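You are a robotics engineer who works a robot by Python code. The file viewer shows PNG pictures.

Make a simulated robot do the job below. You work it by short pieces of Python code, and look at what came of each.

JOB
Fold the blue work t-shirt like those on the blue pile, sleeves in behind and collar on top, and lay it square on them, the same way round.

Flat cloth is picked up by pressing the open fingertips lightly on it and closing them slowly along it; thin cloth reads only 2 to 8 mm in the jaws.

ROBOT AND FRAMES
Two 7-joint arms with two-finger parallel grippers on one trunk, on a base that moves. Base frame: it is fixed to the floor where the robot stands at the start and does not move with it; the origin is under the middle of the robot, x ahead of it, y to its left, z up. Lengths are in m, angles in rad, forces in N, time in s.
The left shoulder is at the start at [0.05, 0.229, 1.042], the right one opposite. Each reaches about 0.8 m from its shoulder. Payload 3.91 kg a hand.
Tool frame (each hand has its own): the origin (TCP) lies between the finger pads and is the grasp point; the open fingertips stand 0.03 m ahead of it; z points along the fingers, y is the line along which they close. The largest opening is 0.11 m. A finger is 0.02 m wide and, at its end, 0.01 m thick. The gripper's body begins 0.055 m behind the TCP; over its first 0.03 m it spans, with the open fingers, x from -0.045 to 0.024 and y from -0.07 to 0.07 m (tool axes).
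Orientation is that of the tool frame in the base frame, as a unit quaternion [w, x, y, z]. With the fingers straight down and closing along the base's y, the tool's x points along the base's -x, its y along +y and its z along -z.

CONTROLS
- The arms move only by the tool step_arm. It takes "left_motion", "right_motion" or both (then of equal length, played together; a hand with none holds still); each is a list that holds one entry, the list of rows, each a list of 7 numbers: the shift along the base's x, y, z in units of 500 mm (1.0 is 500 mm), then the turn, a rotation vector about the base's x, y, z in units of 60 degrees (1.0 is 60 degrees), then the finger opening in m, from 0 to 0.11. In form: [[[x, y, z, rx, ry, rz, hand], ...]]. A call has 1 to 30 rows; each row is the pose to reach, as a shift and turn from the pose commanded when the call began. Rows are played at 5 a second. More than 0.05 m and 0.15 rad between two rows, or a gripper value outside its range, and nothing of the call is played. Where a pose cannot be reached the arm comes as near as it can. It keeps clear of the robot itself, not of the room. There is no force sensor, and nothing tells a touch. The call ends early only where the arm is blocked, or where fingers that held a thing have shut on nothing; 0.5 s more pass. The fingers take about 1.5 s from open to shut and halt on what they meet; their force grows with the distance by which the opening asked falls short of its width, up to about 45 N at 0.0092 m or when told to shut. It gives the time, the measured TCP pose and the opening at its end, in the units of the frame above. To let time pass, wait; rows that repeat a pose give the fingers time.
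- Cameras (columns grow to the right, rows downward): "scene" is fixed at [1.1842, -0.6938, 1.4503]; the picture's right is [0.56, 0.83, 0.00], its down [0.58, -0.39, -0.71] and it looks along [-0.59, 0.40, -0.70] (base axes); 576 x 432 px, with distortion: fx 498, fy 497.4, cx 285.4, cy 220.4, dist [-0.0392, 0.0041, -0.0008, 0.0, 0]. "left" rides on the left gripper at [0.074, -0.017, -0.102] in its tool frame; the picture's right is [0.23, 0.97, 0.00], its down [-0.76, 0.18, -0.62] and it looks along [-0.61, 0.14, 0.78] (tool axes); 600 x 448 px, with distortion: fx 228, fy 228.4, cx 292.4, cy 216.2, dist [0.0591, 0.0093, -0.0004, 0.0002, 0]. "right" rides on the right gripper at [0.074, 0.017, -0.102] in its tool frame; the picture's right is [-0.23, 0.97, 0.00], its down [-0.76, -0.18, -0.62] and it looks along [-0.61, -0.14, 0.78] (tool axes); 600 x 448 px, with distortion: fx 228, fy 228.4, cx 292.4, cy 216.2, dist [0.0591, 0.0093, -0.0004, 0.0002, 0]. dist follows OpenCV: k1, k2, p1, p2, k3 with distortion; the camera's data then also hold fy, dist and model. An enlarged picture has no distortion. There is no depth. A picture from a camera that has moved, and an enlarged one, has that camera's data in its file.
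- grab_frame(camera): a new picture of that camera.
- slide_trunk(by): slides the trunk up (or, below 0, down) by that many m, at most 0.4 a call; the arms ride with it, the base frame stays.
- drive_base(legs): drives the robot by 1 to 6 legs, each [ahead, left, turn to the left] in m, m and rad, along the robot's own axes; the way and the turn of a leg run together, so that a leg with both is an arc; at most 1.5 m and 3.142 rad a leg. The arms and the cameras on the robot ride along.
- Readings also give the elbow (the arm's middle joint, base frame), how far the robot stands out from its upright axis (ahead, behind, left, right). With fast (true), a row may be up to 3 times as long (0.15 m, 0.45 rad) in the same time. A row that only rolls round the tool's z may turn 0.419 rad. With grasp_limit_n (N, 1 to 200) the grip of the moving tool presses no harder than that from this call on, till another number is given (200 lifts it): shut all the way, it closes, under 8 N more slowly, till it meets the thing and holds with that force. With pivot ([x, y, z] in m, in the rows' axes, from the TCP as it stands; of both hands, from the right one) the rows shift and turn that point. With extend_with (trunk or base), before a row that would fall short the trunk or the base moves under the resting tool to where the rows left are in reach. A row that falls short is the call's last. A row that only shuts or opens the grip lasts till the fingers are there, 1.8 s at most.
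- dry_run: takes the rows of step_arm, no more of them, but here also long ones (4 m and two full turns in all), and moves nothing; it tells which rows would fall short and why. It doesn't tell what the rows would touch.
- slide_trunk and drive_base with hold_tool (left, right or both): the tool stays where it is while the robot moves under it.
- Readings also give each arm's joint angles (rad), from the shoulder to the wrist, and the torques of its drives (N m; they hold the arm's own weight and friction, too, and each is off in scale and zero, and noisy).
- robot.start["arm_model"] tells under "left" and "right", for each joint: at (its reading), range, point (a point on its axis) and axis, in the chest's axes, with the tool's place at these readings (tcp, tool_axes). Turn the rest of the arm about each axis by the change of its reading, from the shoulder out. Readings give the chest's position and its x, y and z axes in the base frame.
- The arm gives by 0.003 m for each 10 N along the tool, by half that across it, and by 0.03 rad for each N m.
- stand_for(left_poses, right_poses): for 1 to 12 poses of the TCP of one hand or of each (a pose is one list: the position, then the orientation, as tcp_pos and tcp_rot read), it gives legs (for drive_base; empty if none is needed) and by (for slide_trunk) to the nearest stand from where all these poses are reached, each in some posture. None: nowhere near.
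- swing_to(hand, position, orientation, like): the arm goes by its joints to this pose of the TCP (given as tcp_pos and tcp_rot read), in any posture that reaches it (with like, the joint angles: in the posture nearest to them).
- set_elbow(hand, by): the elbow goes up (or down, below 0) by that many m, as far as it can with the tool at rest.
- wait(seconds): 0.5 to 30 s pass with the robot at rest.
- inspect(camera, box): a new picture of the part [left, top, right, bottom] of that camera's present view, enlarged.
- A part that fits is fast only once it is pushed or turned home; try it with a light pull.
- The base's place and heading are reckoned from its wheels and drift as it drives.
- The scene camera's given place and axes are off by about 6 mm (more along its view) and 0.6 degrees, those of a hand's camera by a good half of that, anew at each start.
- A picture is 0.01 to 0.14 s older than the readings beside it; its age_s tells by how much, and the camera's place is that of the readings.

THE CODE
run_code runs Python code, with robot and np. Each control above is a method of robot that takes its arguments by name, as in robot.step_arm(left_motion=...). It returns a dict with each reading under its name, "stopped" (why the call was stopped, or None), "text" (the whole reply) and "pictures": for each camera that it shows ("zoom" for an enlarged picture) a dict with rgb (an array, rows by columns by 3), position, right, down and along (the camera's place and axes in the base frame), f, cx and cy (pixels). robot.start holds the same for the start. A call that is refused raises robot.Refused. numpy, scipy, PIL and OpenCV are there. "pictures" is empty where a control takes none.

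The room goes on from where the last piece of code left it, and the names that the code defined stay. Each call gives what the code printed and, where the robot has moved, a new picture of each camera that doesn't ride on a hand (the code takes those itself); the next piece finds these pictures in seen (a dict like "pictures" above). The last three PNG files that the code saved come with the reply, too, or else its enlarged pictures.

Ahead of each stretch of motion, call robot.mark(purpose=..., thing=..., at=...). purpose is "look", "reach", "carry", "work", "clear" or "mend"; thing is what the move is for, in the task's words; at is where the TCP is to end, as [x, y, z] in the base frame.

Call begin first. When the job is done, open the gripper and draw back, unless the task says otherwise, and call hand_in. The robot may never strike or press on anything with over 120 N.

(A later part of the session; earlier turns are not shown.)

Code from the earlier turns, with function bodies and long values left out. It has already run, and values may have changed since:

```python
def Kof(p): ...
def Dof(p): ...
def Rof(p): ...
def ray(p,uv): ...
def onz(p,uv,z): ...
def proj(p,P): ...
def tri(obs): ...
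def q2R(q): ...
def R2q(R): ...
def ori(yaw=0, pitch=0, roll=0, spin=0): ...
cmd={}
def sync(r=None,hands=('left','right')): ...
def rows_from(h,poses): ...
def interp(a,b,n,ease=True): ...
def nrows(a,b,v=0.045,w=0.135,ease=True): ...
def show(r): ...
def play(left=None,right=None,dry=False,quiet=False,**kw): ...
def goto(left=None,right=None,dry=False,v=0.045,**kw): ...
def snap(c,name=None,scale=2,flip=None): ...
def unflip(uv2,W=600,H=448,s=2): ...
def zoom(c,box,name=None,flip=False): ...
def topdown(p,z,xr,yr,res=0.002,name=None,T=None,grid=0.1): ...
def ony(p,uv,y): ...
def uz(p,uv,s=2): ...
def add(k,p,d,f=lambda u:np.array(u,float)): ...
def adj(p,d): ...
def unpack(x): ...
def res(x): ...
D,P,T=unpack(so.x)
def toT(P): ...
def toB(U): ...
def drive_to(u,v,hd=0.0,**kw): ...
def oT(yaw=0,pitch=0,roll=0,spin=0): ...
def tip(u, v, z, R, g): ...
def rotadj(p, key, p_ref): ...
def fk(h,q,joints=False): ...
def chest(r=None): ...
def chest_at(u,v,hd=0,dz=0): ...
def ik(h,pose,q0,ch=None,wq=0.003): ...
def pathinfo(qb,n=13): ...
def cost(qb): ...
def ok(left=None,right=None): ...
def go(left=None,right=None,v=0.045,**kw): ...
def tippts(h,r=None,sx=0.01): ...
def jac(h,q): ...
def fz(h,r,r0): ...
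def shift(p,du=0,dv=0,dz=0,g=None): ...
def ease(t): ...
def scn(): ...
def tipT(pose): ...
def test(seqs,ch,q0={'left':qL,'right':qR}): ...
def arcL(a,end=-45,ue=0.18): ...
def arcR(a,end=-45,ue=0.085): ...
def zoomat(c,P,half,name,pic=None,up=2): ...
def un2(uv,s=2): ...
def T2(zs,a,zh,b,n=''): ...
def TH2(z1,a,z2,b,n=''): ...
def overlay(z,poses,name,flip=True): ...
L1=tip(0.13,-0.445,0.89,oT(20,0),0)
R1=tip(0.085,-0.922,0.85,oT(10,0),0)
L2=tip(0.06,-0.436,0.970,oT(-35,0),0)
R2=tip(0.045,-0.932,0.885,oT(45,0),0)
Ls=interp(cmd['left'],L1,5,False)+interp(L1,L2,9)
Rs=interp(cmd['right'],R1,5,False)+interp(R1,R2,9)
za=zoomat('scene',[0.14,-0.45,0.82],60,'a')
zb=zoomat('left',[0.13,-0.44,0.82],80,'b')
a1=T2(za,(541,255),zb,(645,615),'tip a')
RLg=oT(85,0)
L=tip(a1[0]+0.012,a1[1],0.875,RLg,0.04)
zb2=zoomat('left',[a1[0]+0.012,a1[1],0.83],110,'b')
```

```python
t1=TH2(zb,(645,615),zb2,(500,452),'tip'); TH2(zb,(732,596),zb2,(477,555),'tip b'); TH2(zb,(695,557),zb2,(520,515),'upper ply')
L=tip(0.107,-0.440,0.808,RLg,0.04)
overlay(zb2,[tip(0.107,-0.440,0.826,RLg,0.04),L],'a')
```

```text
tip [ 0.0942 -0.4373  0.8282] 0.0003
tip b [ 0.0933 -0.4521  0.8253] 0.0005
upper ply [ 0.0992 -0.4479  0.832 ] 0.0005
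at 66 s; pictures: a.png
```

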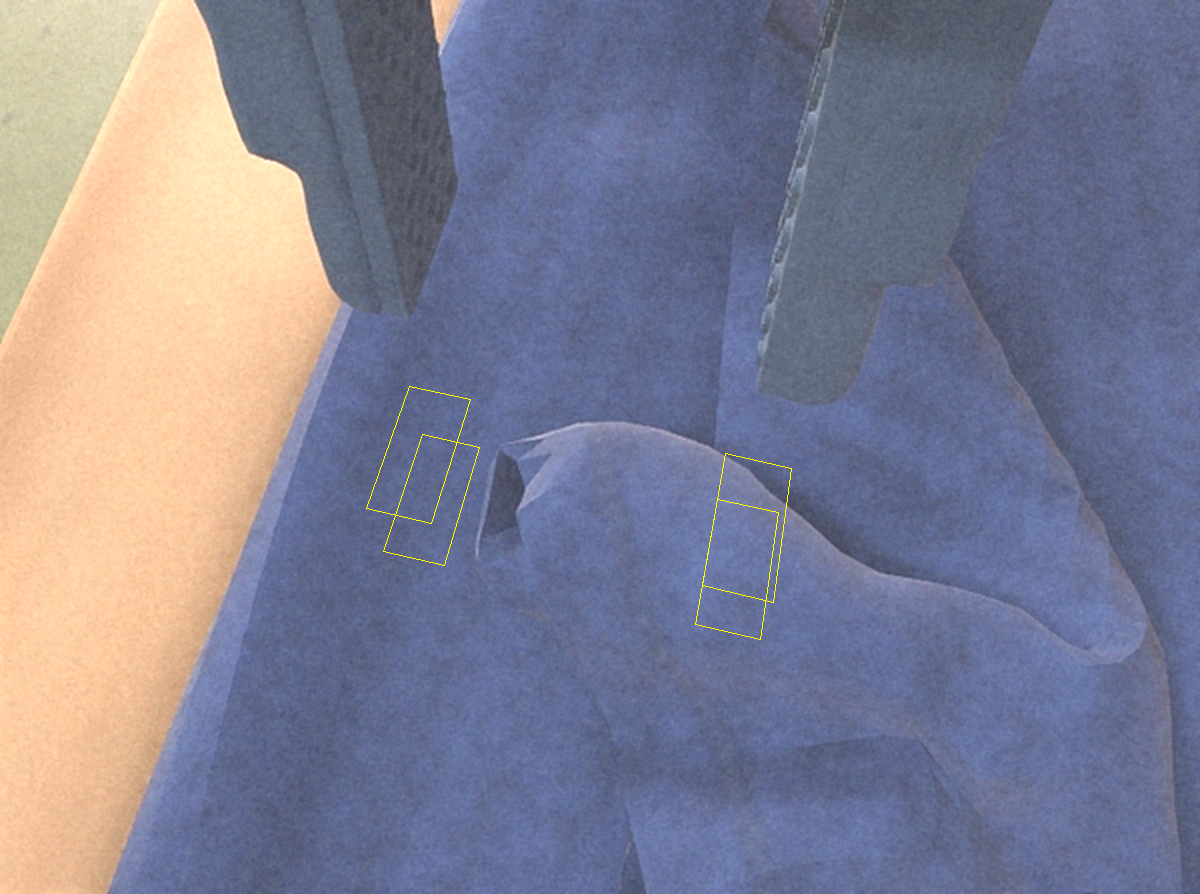

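```python
L=tip(0.107,-0.443,0.809,RLg,0.04)
Ls=interp(cmd['left'],L,6)
assert ok(Ls)
r=play(Ls)
zb3=zoomat('left',[0.107,-0.443,0.82],110,'b')
```

```text
stopped: None t 68.0 base [0.3213, -0.4148, -0.182] chest [0.3197, -0.4131, 1.042]
  left [0.7336, -0.2329, 0.8399] [-0.001, -0.602, 0.799, 0.001] w 0.0401 err [-0.0004  0.      0.0009] q [2.042, 1.054, -2.164, 2.154, -1.473, 1.302, -0.644] elb [0.612, 0.031, 1.108]
  right [0.578, -0.7003, 0.9146] [0.0, -0.292, 0.957, 0.0] w 0.0024 err [-0.0003  0.0003 -0.0004] q [2.089, 1.154, -1.88, 2.375, -1.306, 1.543, -2.735] elb [0.399, -0.942, 1.108]
at 68 s; pictures: scene, b.png
```

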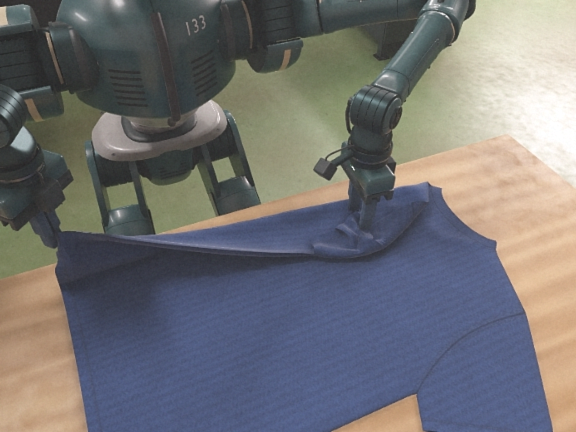

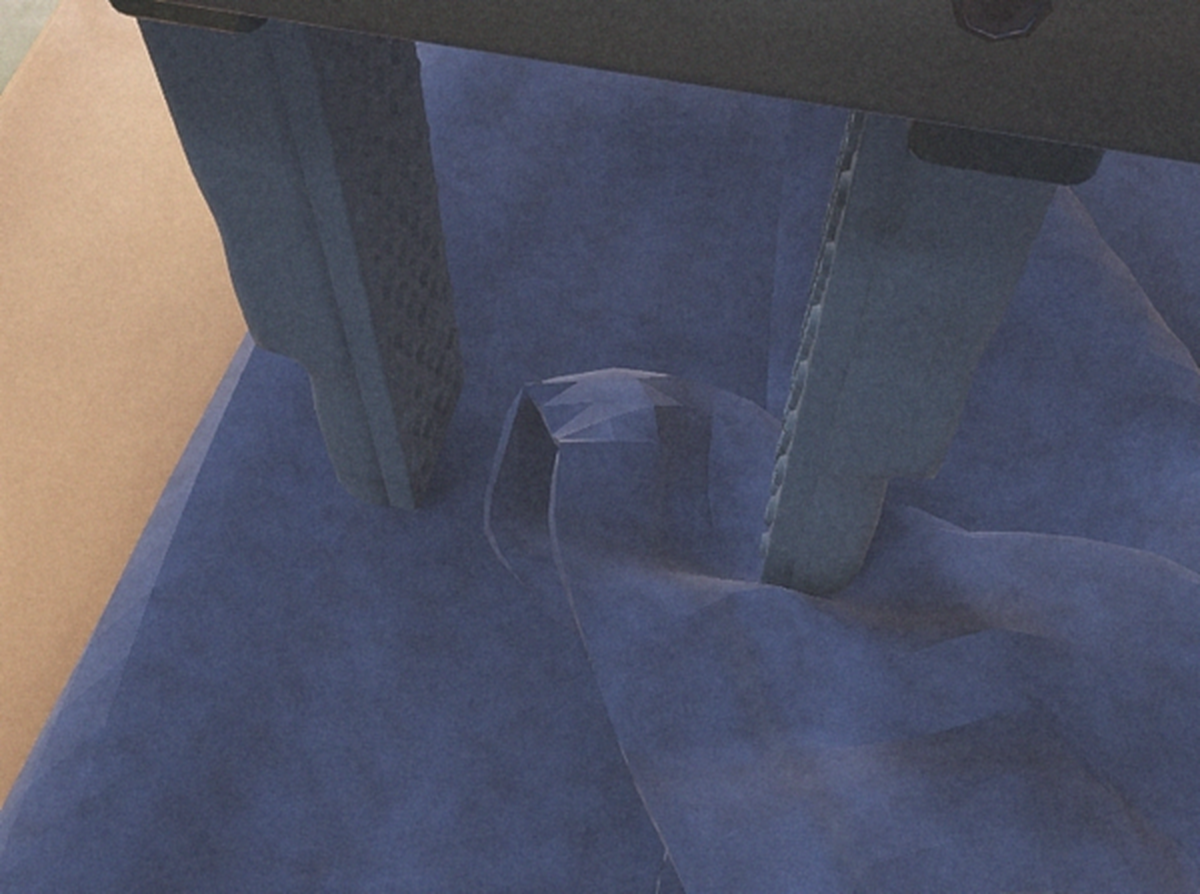

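```python
n=6
Ls=[shift(cmd['left'],du=0.008*i/n,dz=0.001*i/n,g=0.04*(1-i/n)) for i in range(1,n+1)]
r=play(Ls)
zb3=zoomat('left',[0.11,-0.443,0.82],110,'b')
```

```text
stopped: None t 69.4 base [0.3213, -0.4148, -0.182] chest [0.3198, -0.4132, 1.042]
  left [0.7419, -0.2346, 0.8406] [-0.001, -0.603, 0.798, 0.001] w 0.0029 err [ 0.     -0.0001  0.0006] q [2.033, 1.038, -2.155, 2.122, -1.464, 1.302, -0.656] elb [0.6162, 0.0269, 1.109]
  right [0.5781, -0.7004, 0.9146] [0.0, -0.292, 0.957, 0.0] w 0.0024 err [-0.0002  0.0002 -0.0004] q [2.089, 1.154, -1.88, 2.375, -1.306, 1.543, -2.735] elb [0.399, -0.942, 1.108]
at 70 s; pictures: scene, b.png
```

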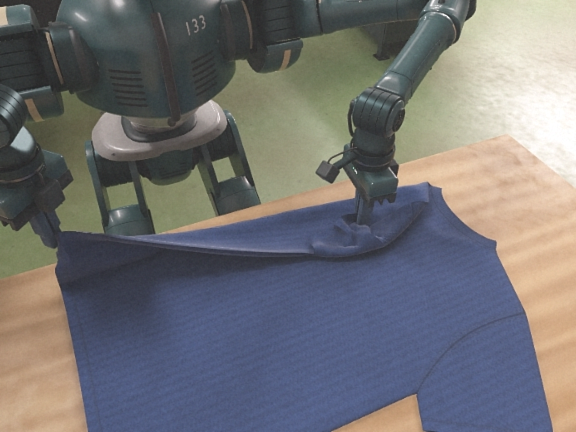

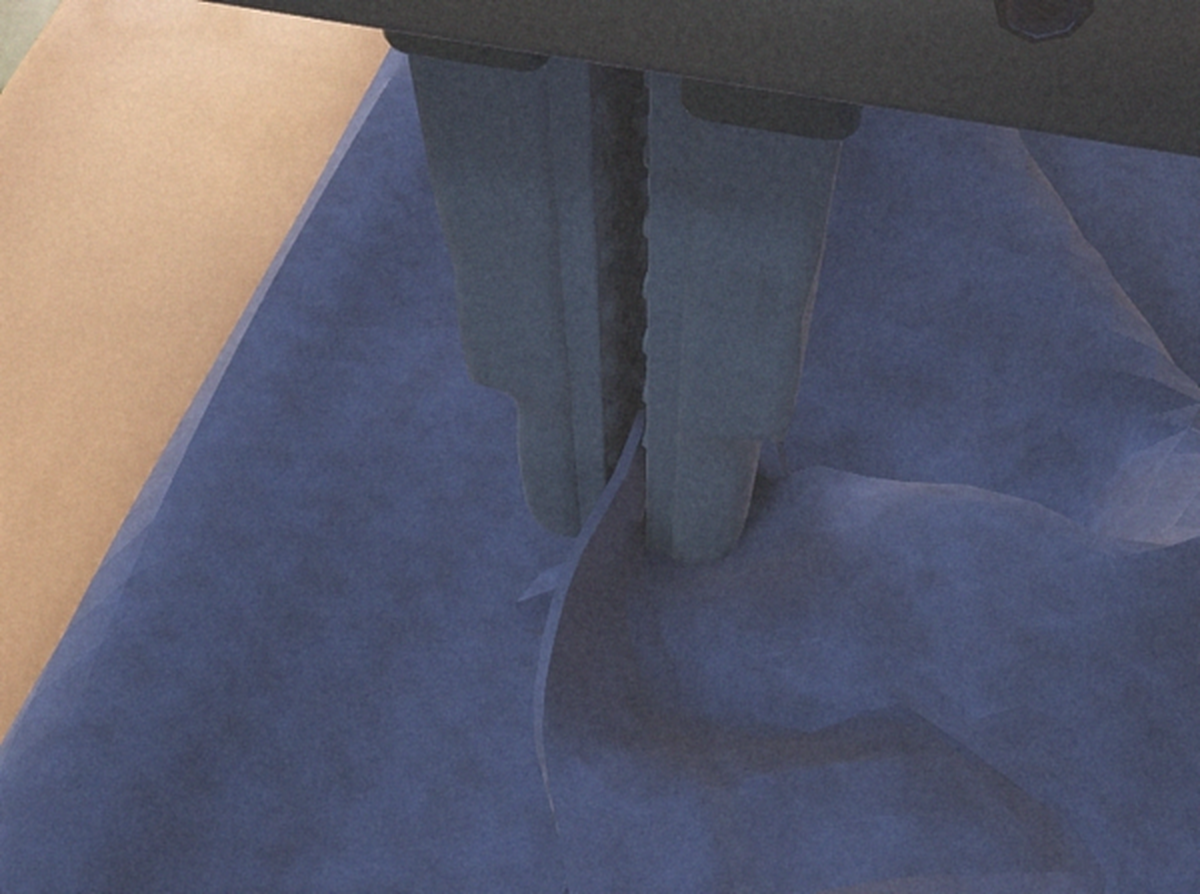

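```python
L1=tip(0.11,-0.44,0.88,oT(85,0),0); L2=tip(0.05,-0.432,0.985,oT(85,0),0)
Ls=interp(cmd['left'],L1,4,False)+interp(L1,L2,6)
assert ok(Ls)
r=play(Ls)
s5=snap('scene','s'); pl4=snap('left','l',flip=True); pr4=snap('right','r',flip=True)
```

```text
stopped: None t 72.0 base [0.3213, -0.4148, -0.182] chest [0.3198, -0.4132, 1.0415]
  left [0.6796, -0.2115, 1.0154] [0.0, -0.6, 0.8, 0.0] w 0.0029 err [-0.0007 -0.0004  0.0004] q [2.443, 1.161, -1.936, 2.194, -1.042, 1.742, -0.649] elb [0.5581, 0.0571, 1.1448]
  right [0.5782, -0.7004, 0.9146] [0.0, -0.292, 0.957, 0.0] w 0.0024 err [-0.0001  0.0002 -0.0004] q [2.091, 1.154, -1.878, 2.375, -1.304, 1.545, -2.735] elb [0.3991, -0.942, 1.1071]
at 73 s; pictures: scene, s.png, l.png, r.png
```

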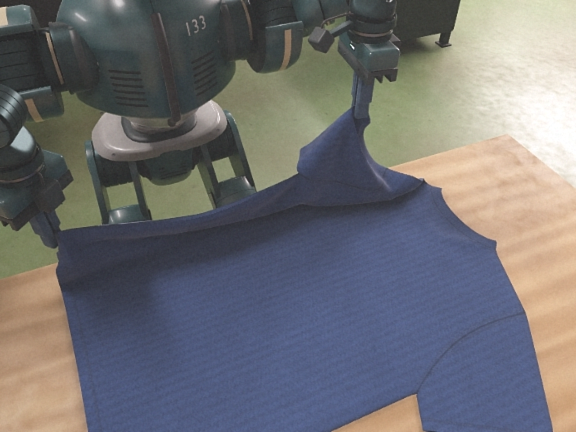

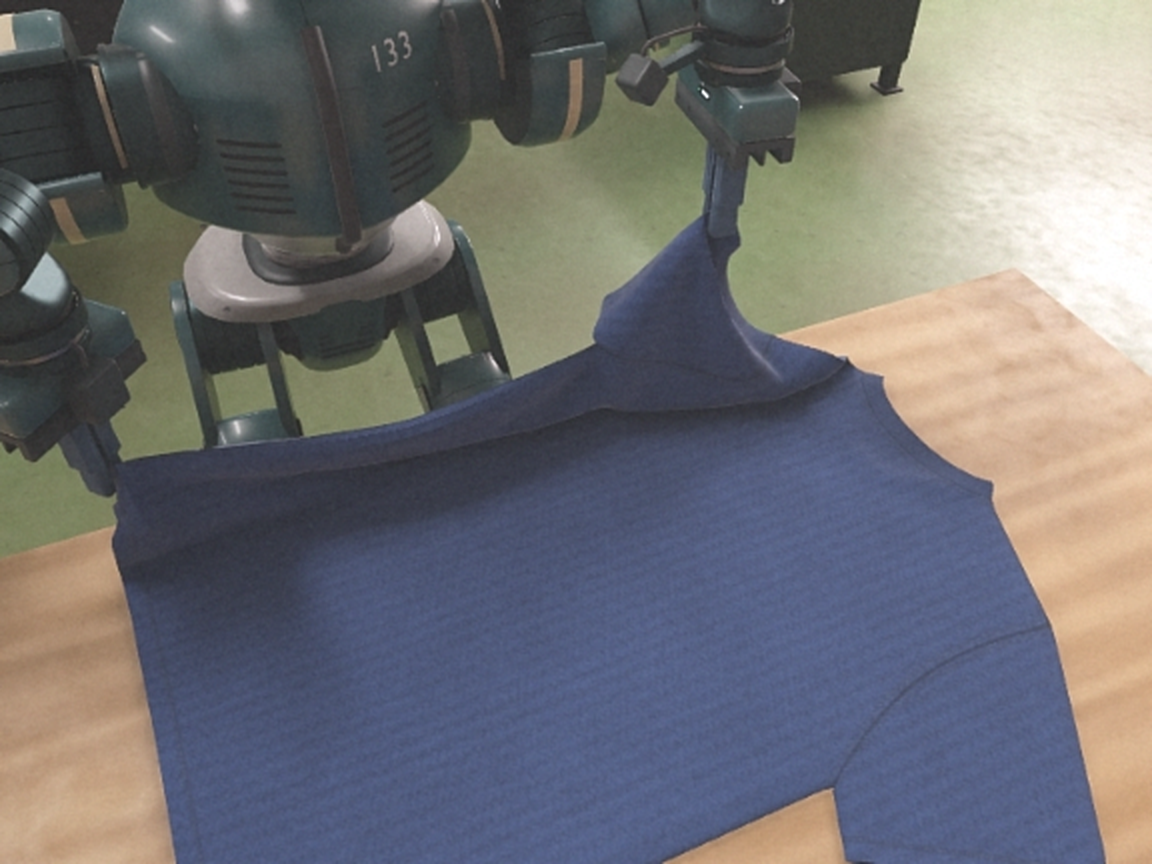

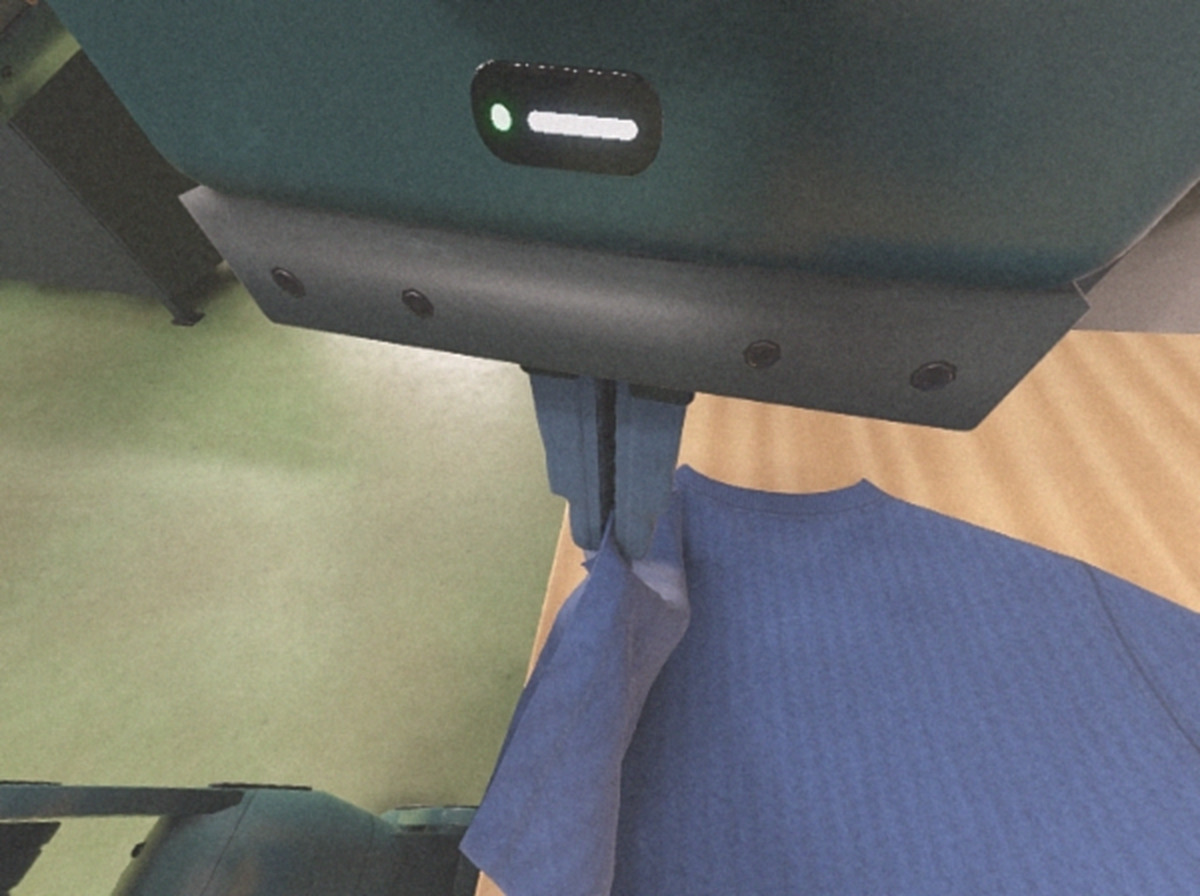

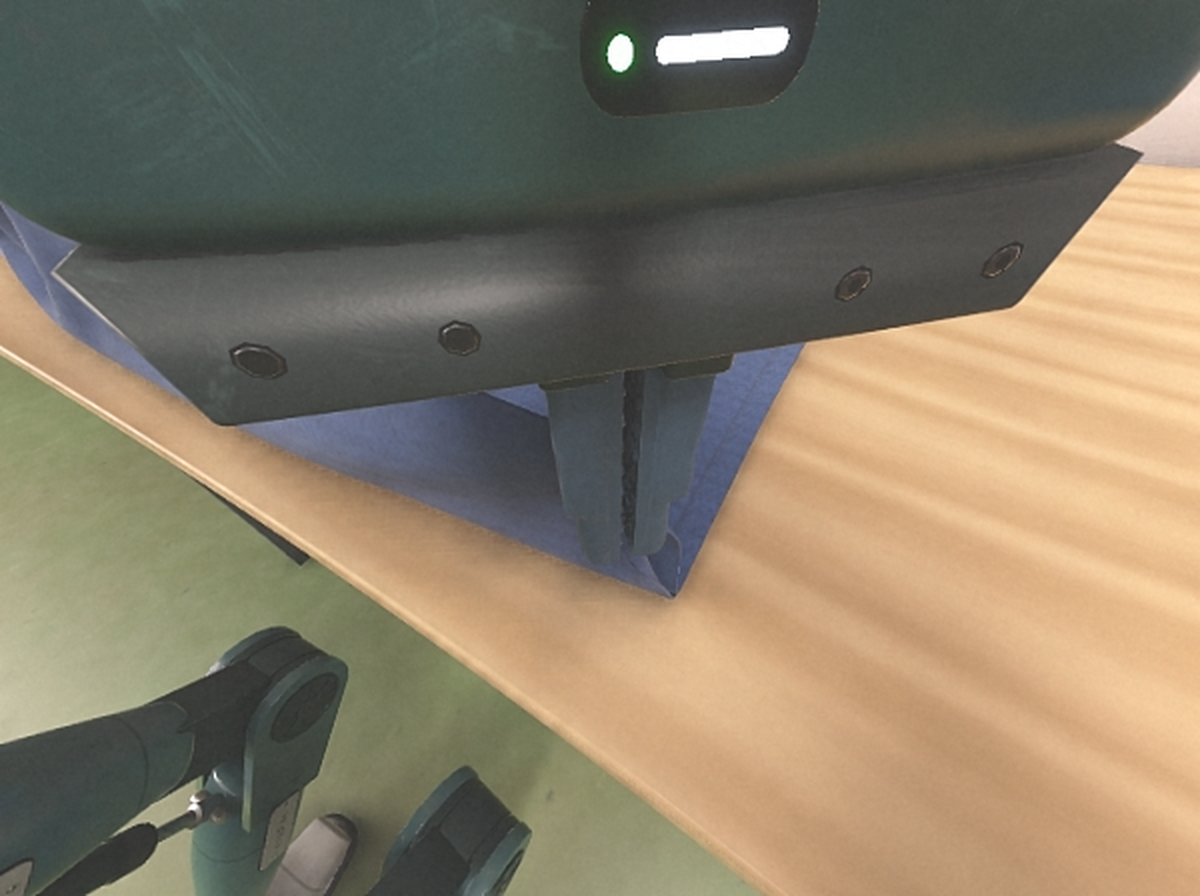

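```python
L1=tip(-0.045,-0.426,0.99,oT(85,0),0); R1=tip(0.0,-0.936,0.872,oT(45,0),0)
Ls=interp(cmd['left'],L1,6); Rs=interp(cmd['right'],R1,6)
robot.mark(purpose='mend',thing='near flap of the blue t-shirt: lay it anew',at=[float(x) for x in tip(0.25,-0.426,0.815,oT(85,0),0)[0]])
assert ok(Ls,Rs)
r=play(Ls,Rs)
s5=snap('scene','s'); pl4=snap('left','l',flip=True); pr4=snap('right','r',flip=True)
```

```text
right hand would fall short: row 5, 6 (row 5: joint 4 at its end (1 is at the shoulder); short by 0.003 m and 0.0 rad; the last pose is in reach with the trunk moved by -0.05 m; with extend_with the robot looks for a place from which the rows are in reach)
Traceback (most recent call last):
  File "code43", line 5, in <module>
    assert ok(Ls,Rs)
           ~~^^^^^^^
AssertionError
at 73 s; pictures: scene
```

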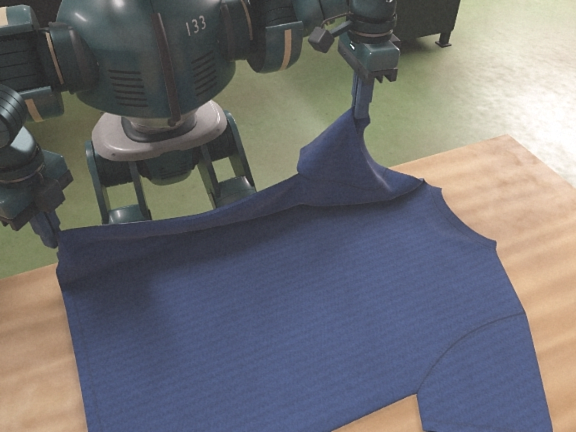

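```python
L1=tip(-0.045,-0.426,0.99,oT(85,0),0); R1=tip(0.003,-0.936,0.874,oT(0,-10,0,45),0)
Ls=interp(cmd['left'],L1,6); Rs=interp(cmd['right'],R1,6)
assert ok(Ls,Rs)
r=play(Ls,Rs)
s5=snap('scene','s'); pl4=snap('left','l',flip=True); pr4=snap('right','r',flip=True)
```

```text
stopped: None t 75.0 base [0.3213, -0.4148, -0.182] chest [0.3198, -0.4131, 1.0418]
  left [0.5881, -0.1868, 1.0197] [0.001, -0.6, 0.8, -0.001] w 0.0029 err [-0.0001 -0.     -0.0003] q [2.567, 1.363, -1.801, 2.456, -0.85, 1.868, -0.485] elb [0.516, 0.087, 1.1089]
  right [0.5413, -0.6976, 0.9033] [-0.078, -0.29, 0.953, 0.041] w 0.0024 err [-0.0002 -0.0002 -0.0002] q [2.079, 1.178, -1.92, 2.398, -1.189, 1.585, -2.742] elb [0.3938, -0.944, 1.102]
at 76 s; pictures: scene, s.png, l.png, r.png
```

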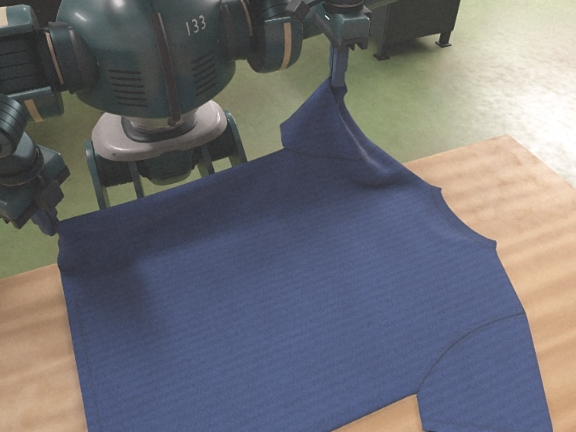

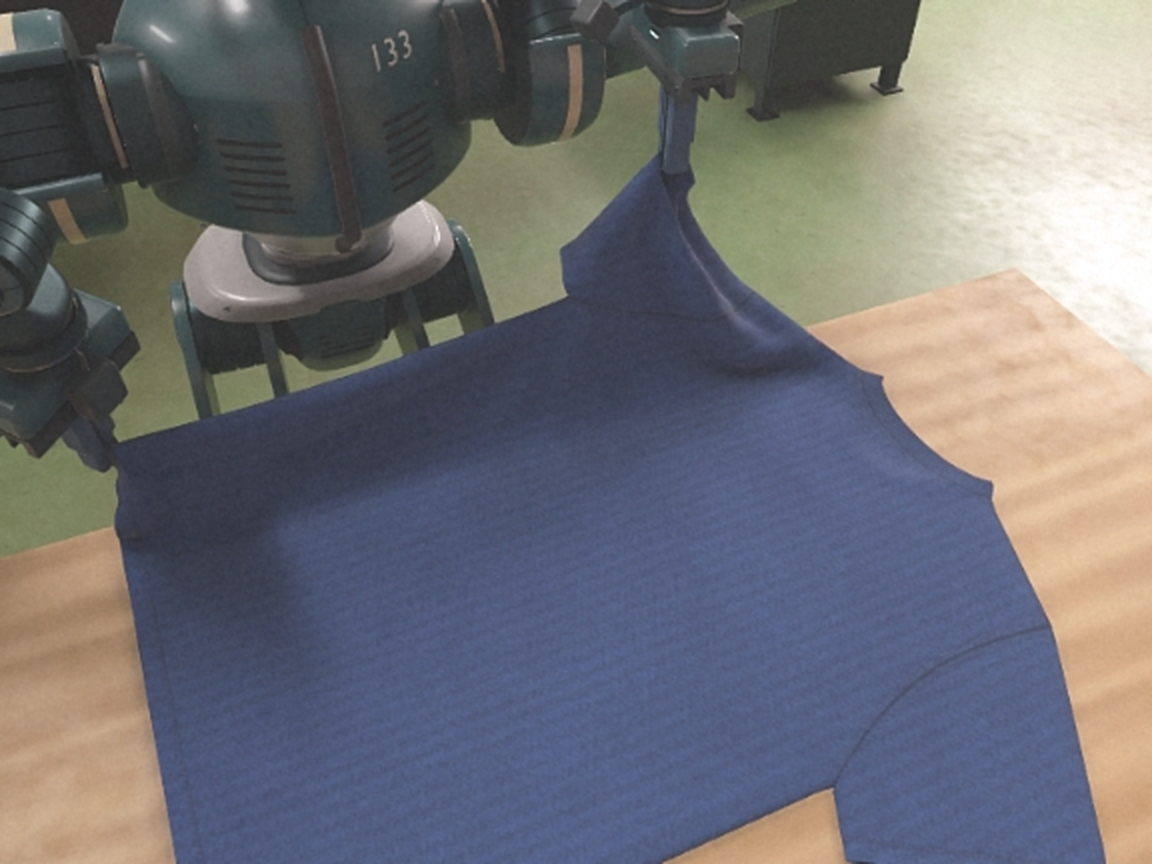

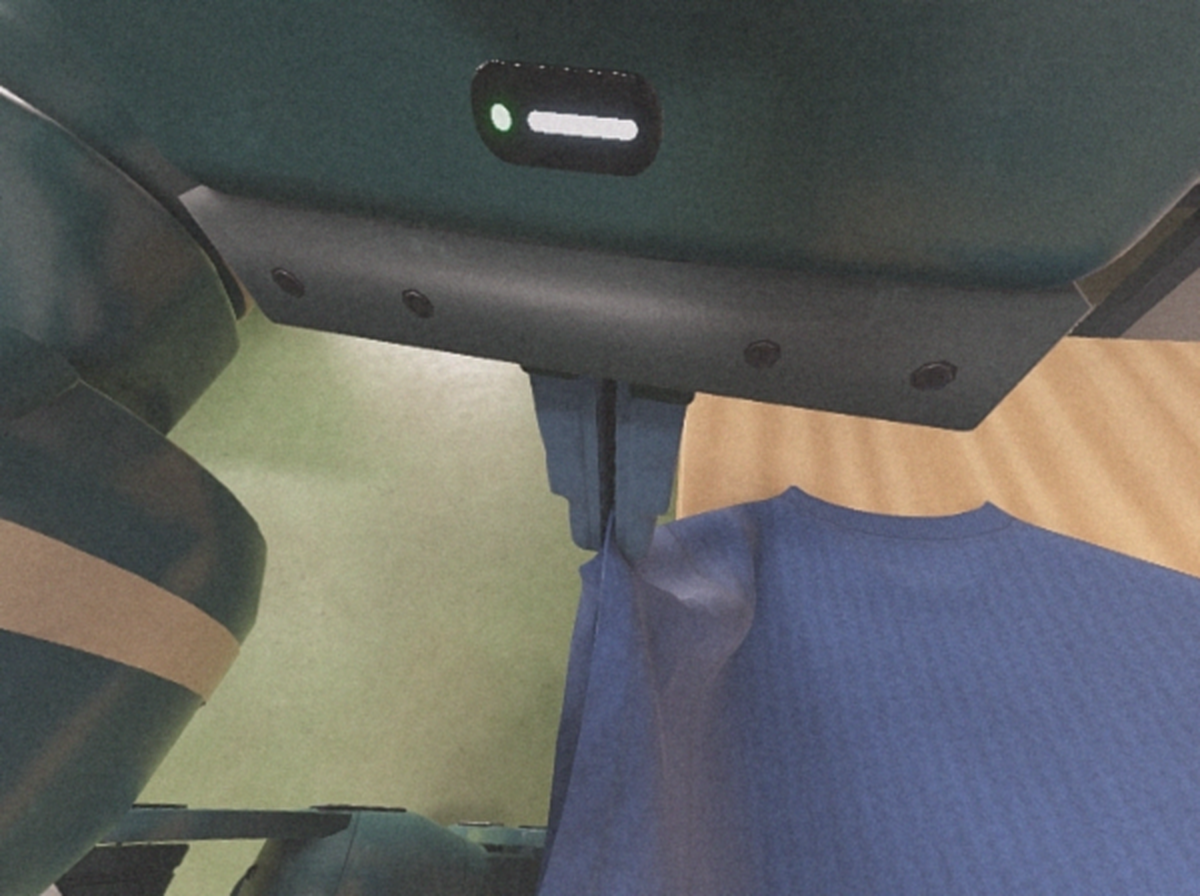

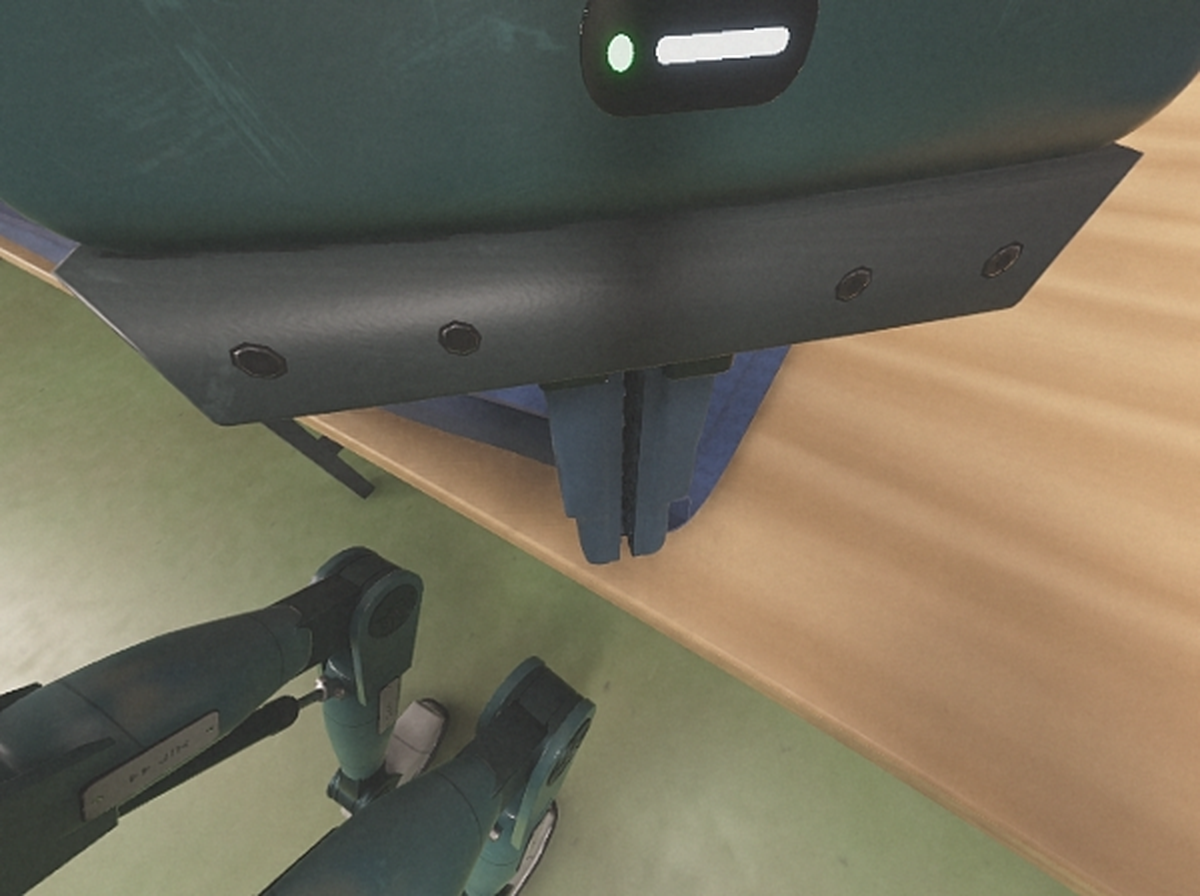

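```python
from scipy.interpolate import CubicSpline, PchipInterpolator
def spline(W,n,ef=ease,ts=None):
    # W: rows of [u,v,z,yaw,pitch,roll,spin,g] for the fingertip; smooth path through them
    W=np.array(W,float)
    if ts is None: ts=np.linspace(0,1,len(W))
    cs=PchipInterpolator(ts,W); out=[]
    for i in range(1,n+1):
        w=cs(ef(i/n)); out.append(tip(w[0],w[1],w[2],oT(*w[3:7]),max(0,w[7])))
    return out
WL=[[-0.045,-0.426,0.99,0,0,0,85,0],[0.01,-0.425,0.975,0,-3,0,85,0],[0.08,-0.424,0.962,0,-10,0,86,0],[0.145,-0.423,0.928,0,-18,0,88,0],[0.19,-0.422,0.878,0,-25,0,90,0]]
WR=[[0.003,-0.936,0.874,0,-10,0,45,0],[0.025,-0.936,0.872,0,-14,0,44,0],[0.05,-0.936,0.867,0,-20,0,42,0],[0.075,-0.936,0.855,0,-26,0,40,0],[0.092,-0.936,0.840,0,-30,0,38,0]]
Ls=spline(WL,12); Rs=spline(WR,12)
assert ok(Ls,Rs)
r=play(Ls,Rs)
s5=snap('scene','s'); pl4=snap('left','l',flip=True); pr4=snap('right')
topdown(adj(s5,D['s']),0.806,(-0.1,0.55),(-1.05,-0.15),res=0.0008,name='t',T=toB,grid=0.05);
```

```text
stopped: None t 78.6 base [0.3213, -0.4148, -0.182] chest [0.32, -0.4129, 1.0407]
  left [0.8313, -0.2304, 0.9049] [-0.137, -0.62, 0.754, 0.167] w 0.0029 err [-0.0007  0.0005 -0.0003] q [1.962, 0.686, -2.103, 1.346, -0.99, 1.756, -1.031] elb [0.6781, -0.062, 1.1271]
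  right [0.6378, -0.7166, 0.8653] [-0.233, -0.226, 0.94, 0.106] w 0.0024 err [-0.0006 -0.     -0.0007] q [1.866, 0.853, -1.993, 1.787, -1.028, 1.681, -2.951] elb [0.4909, -0.9049, 1.0961]
at 79 s; pictures: scene, s.png, l.png, t.png
```

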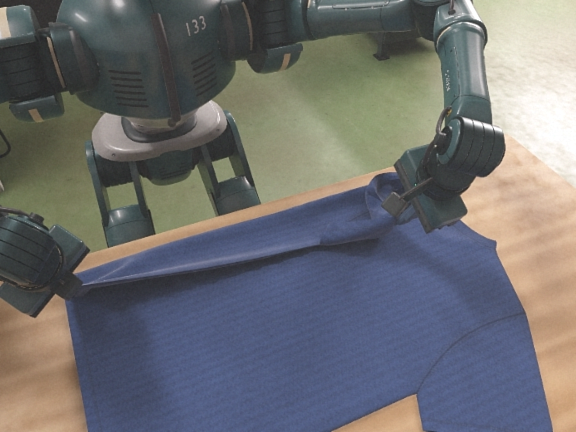

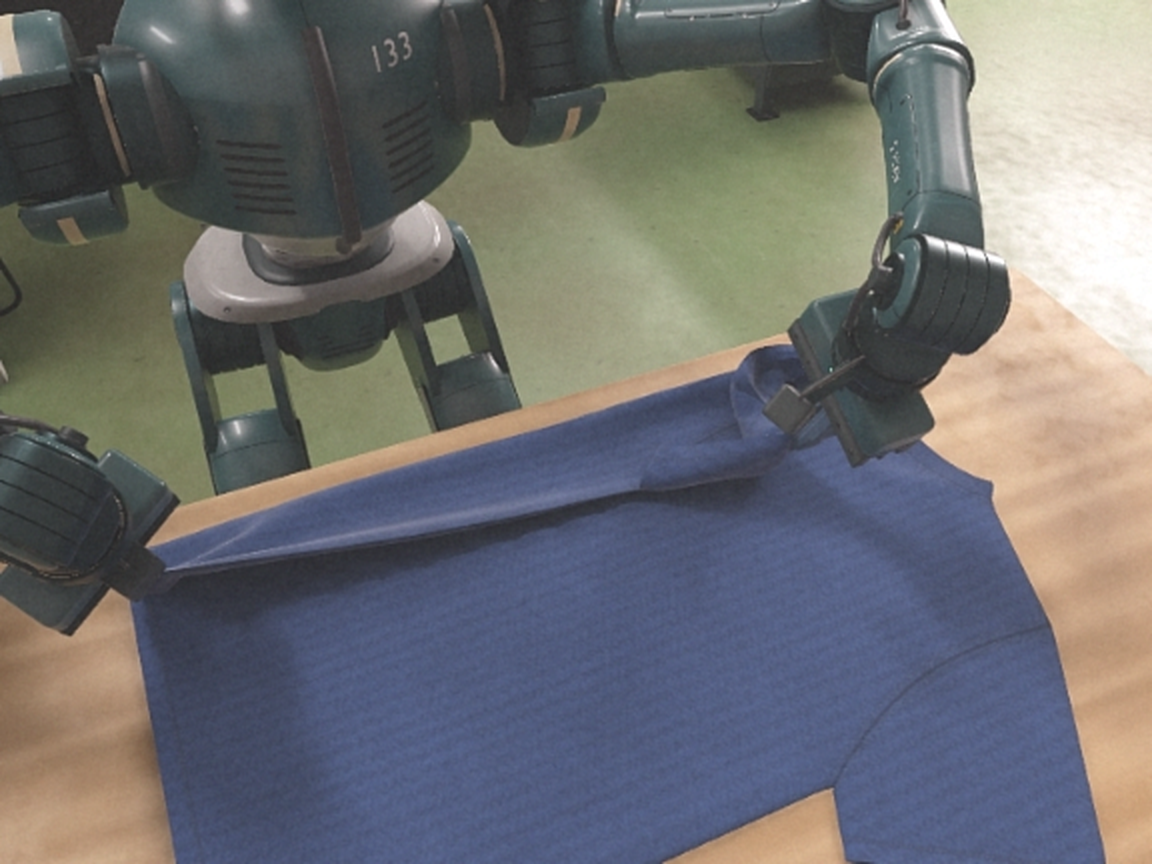

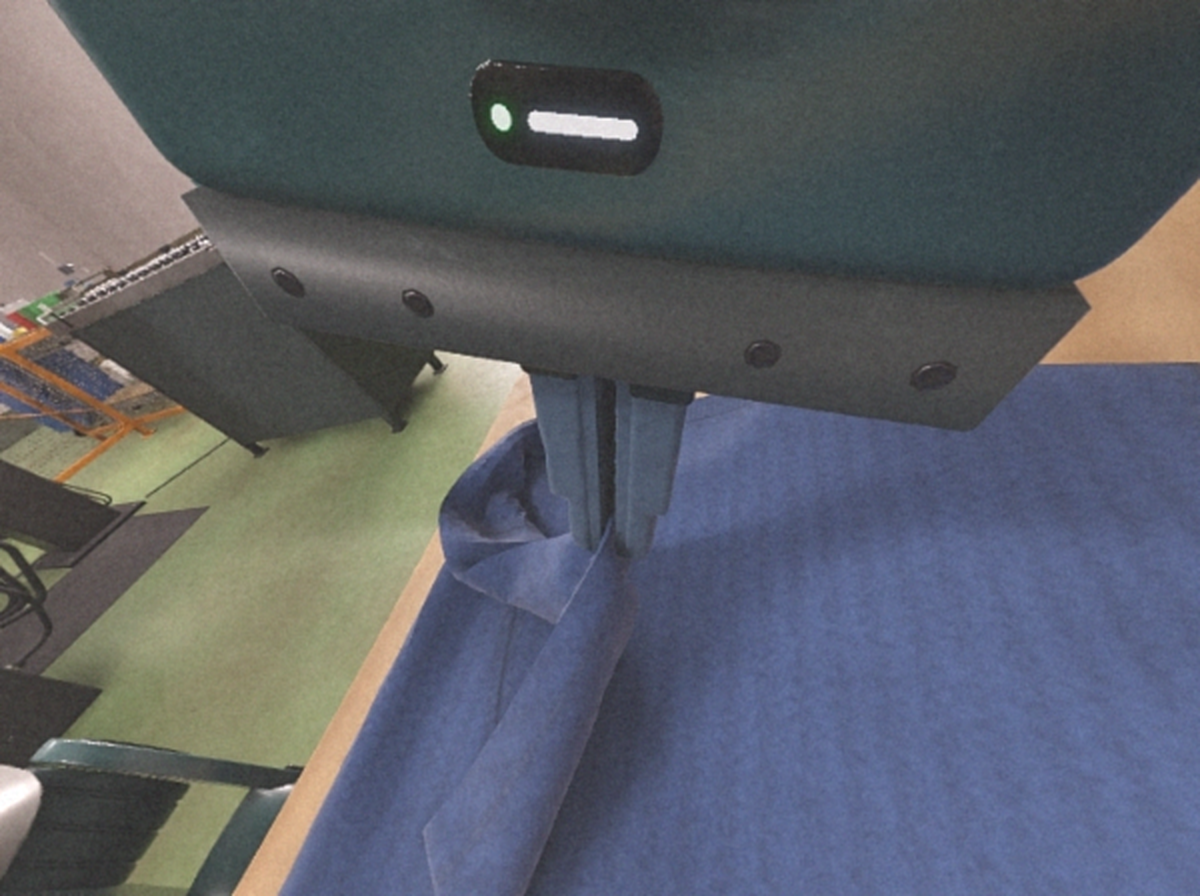

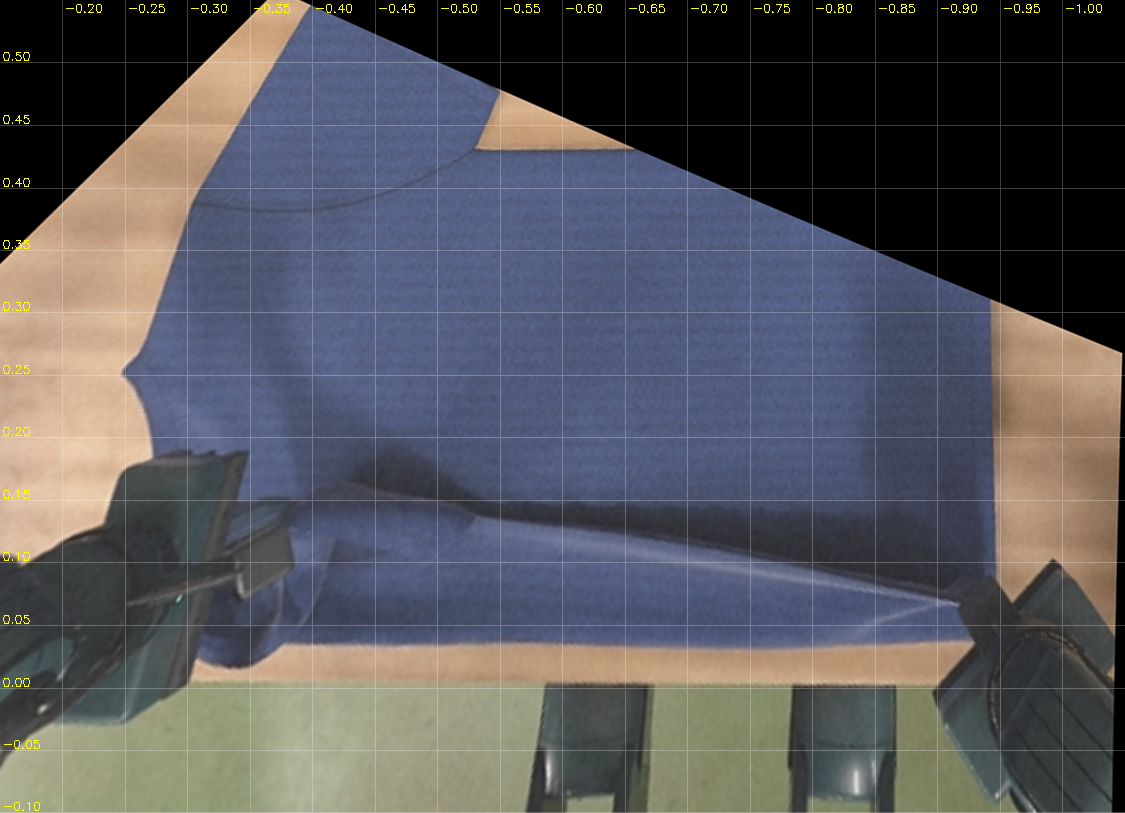

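```python
WL=[[0.19,-0.422,0.878,0,-25,0,90,0],[0.215,-0.429,0.853,0,-27,0,90,0],[0.232,-0.436,0.826,0,-28,0,90,0]]
WR=[[0.092,-0.936,0.840,0,-30,0,38,0],[0.102,-0.936,0.829,0,-32,0,37,0],[0.108,-0.936,0.818,0,-34,0,36,0]]
Ls=spline(WL,6); Rs=spline(WR,6)
assert ok(Ls,Rs)
r=play(Ls,Rs)
s5=snap('scene'); pl4=snap('left','l',flip=True); pr4=snap('right','r',flip=True)
topdown(adj(s5,D['s']),0.808,(-0.1,0.55),(-1.05,-0.15),res=0.0008,name='t',T=toB,grid=0.05);
```

```text
stopped: None t 80.5 base [0.3213, -0.4148, -0.182] chest [0.3201, -0.4129, 1.0408]
  left [0.8715, -0.253, 0.8526] [-0.152, -0.616, 0.75, 0.187] w 0.0029 err [-0.0003  0.      0.0001] q [1.777, 0.499, -2.094, 1.018, -0.993, 1.766, -1.161] elb [0.709, -0.1182, 1.088]
  right [0.6553, -0.7206, 0.8425] [-0.266, -0.206, 0.935, 0.116] w 0.0024 err [-0.0005 -0.0006 -0.0004] q [1.791, 0.784, -2.007, 1.646, -1.012, 1.7, -2.99] elb [0.5121, -0.8919, 1.0829]
at 81 s; pictures: scene, l.png, r.png, t.png
```

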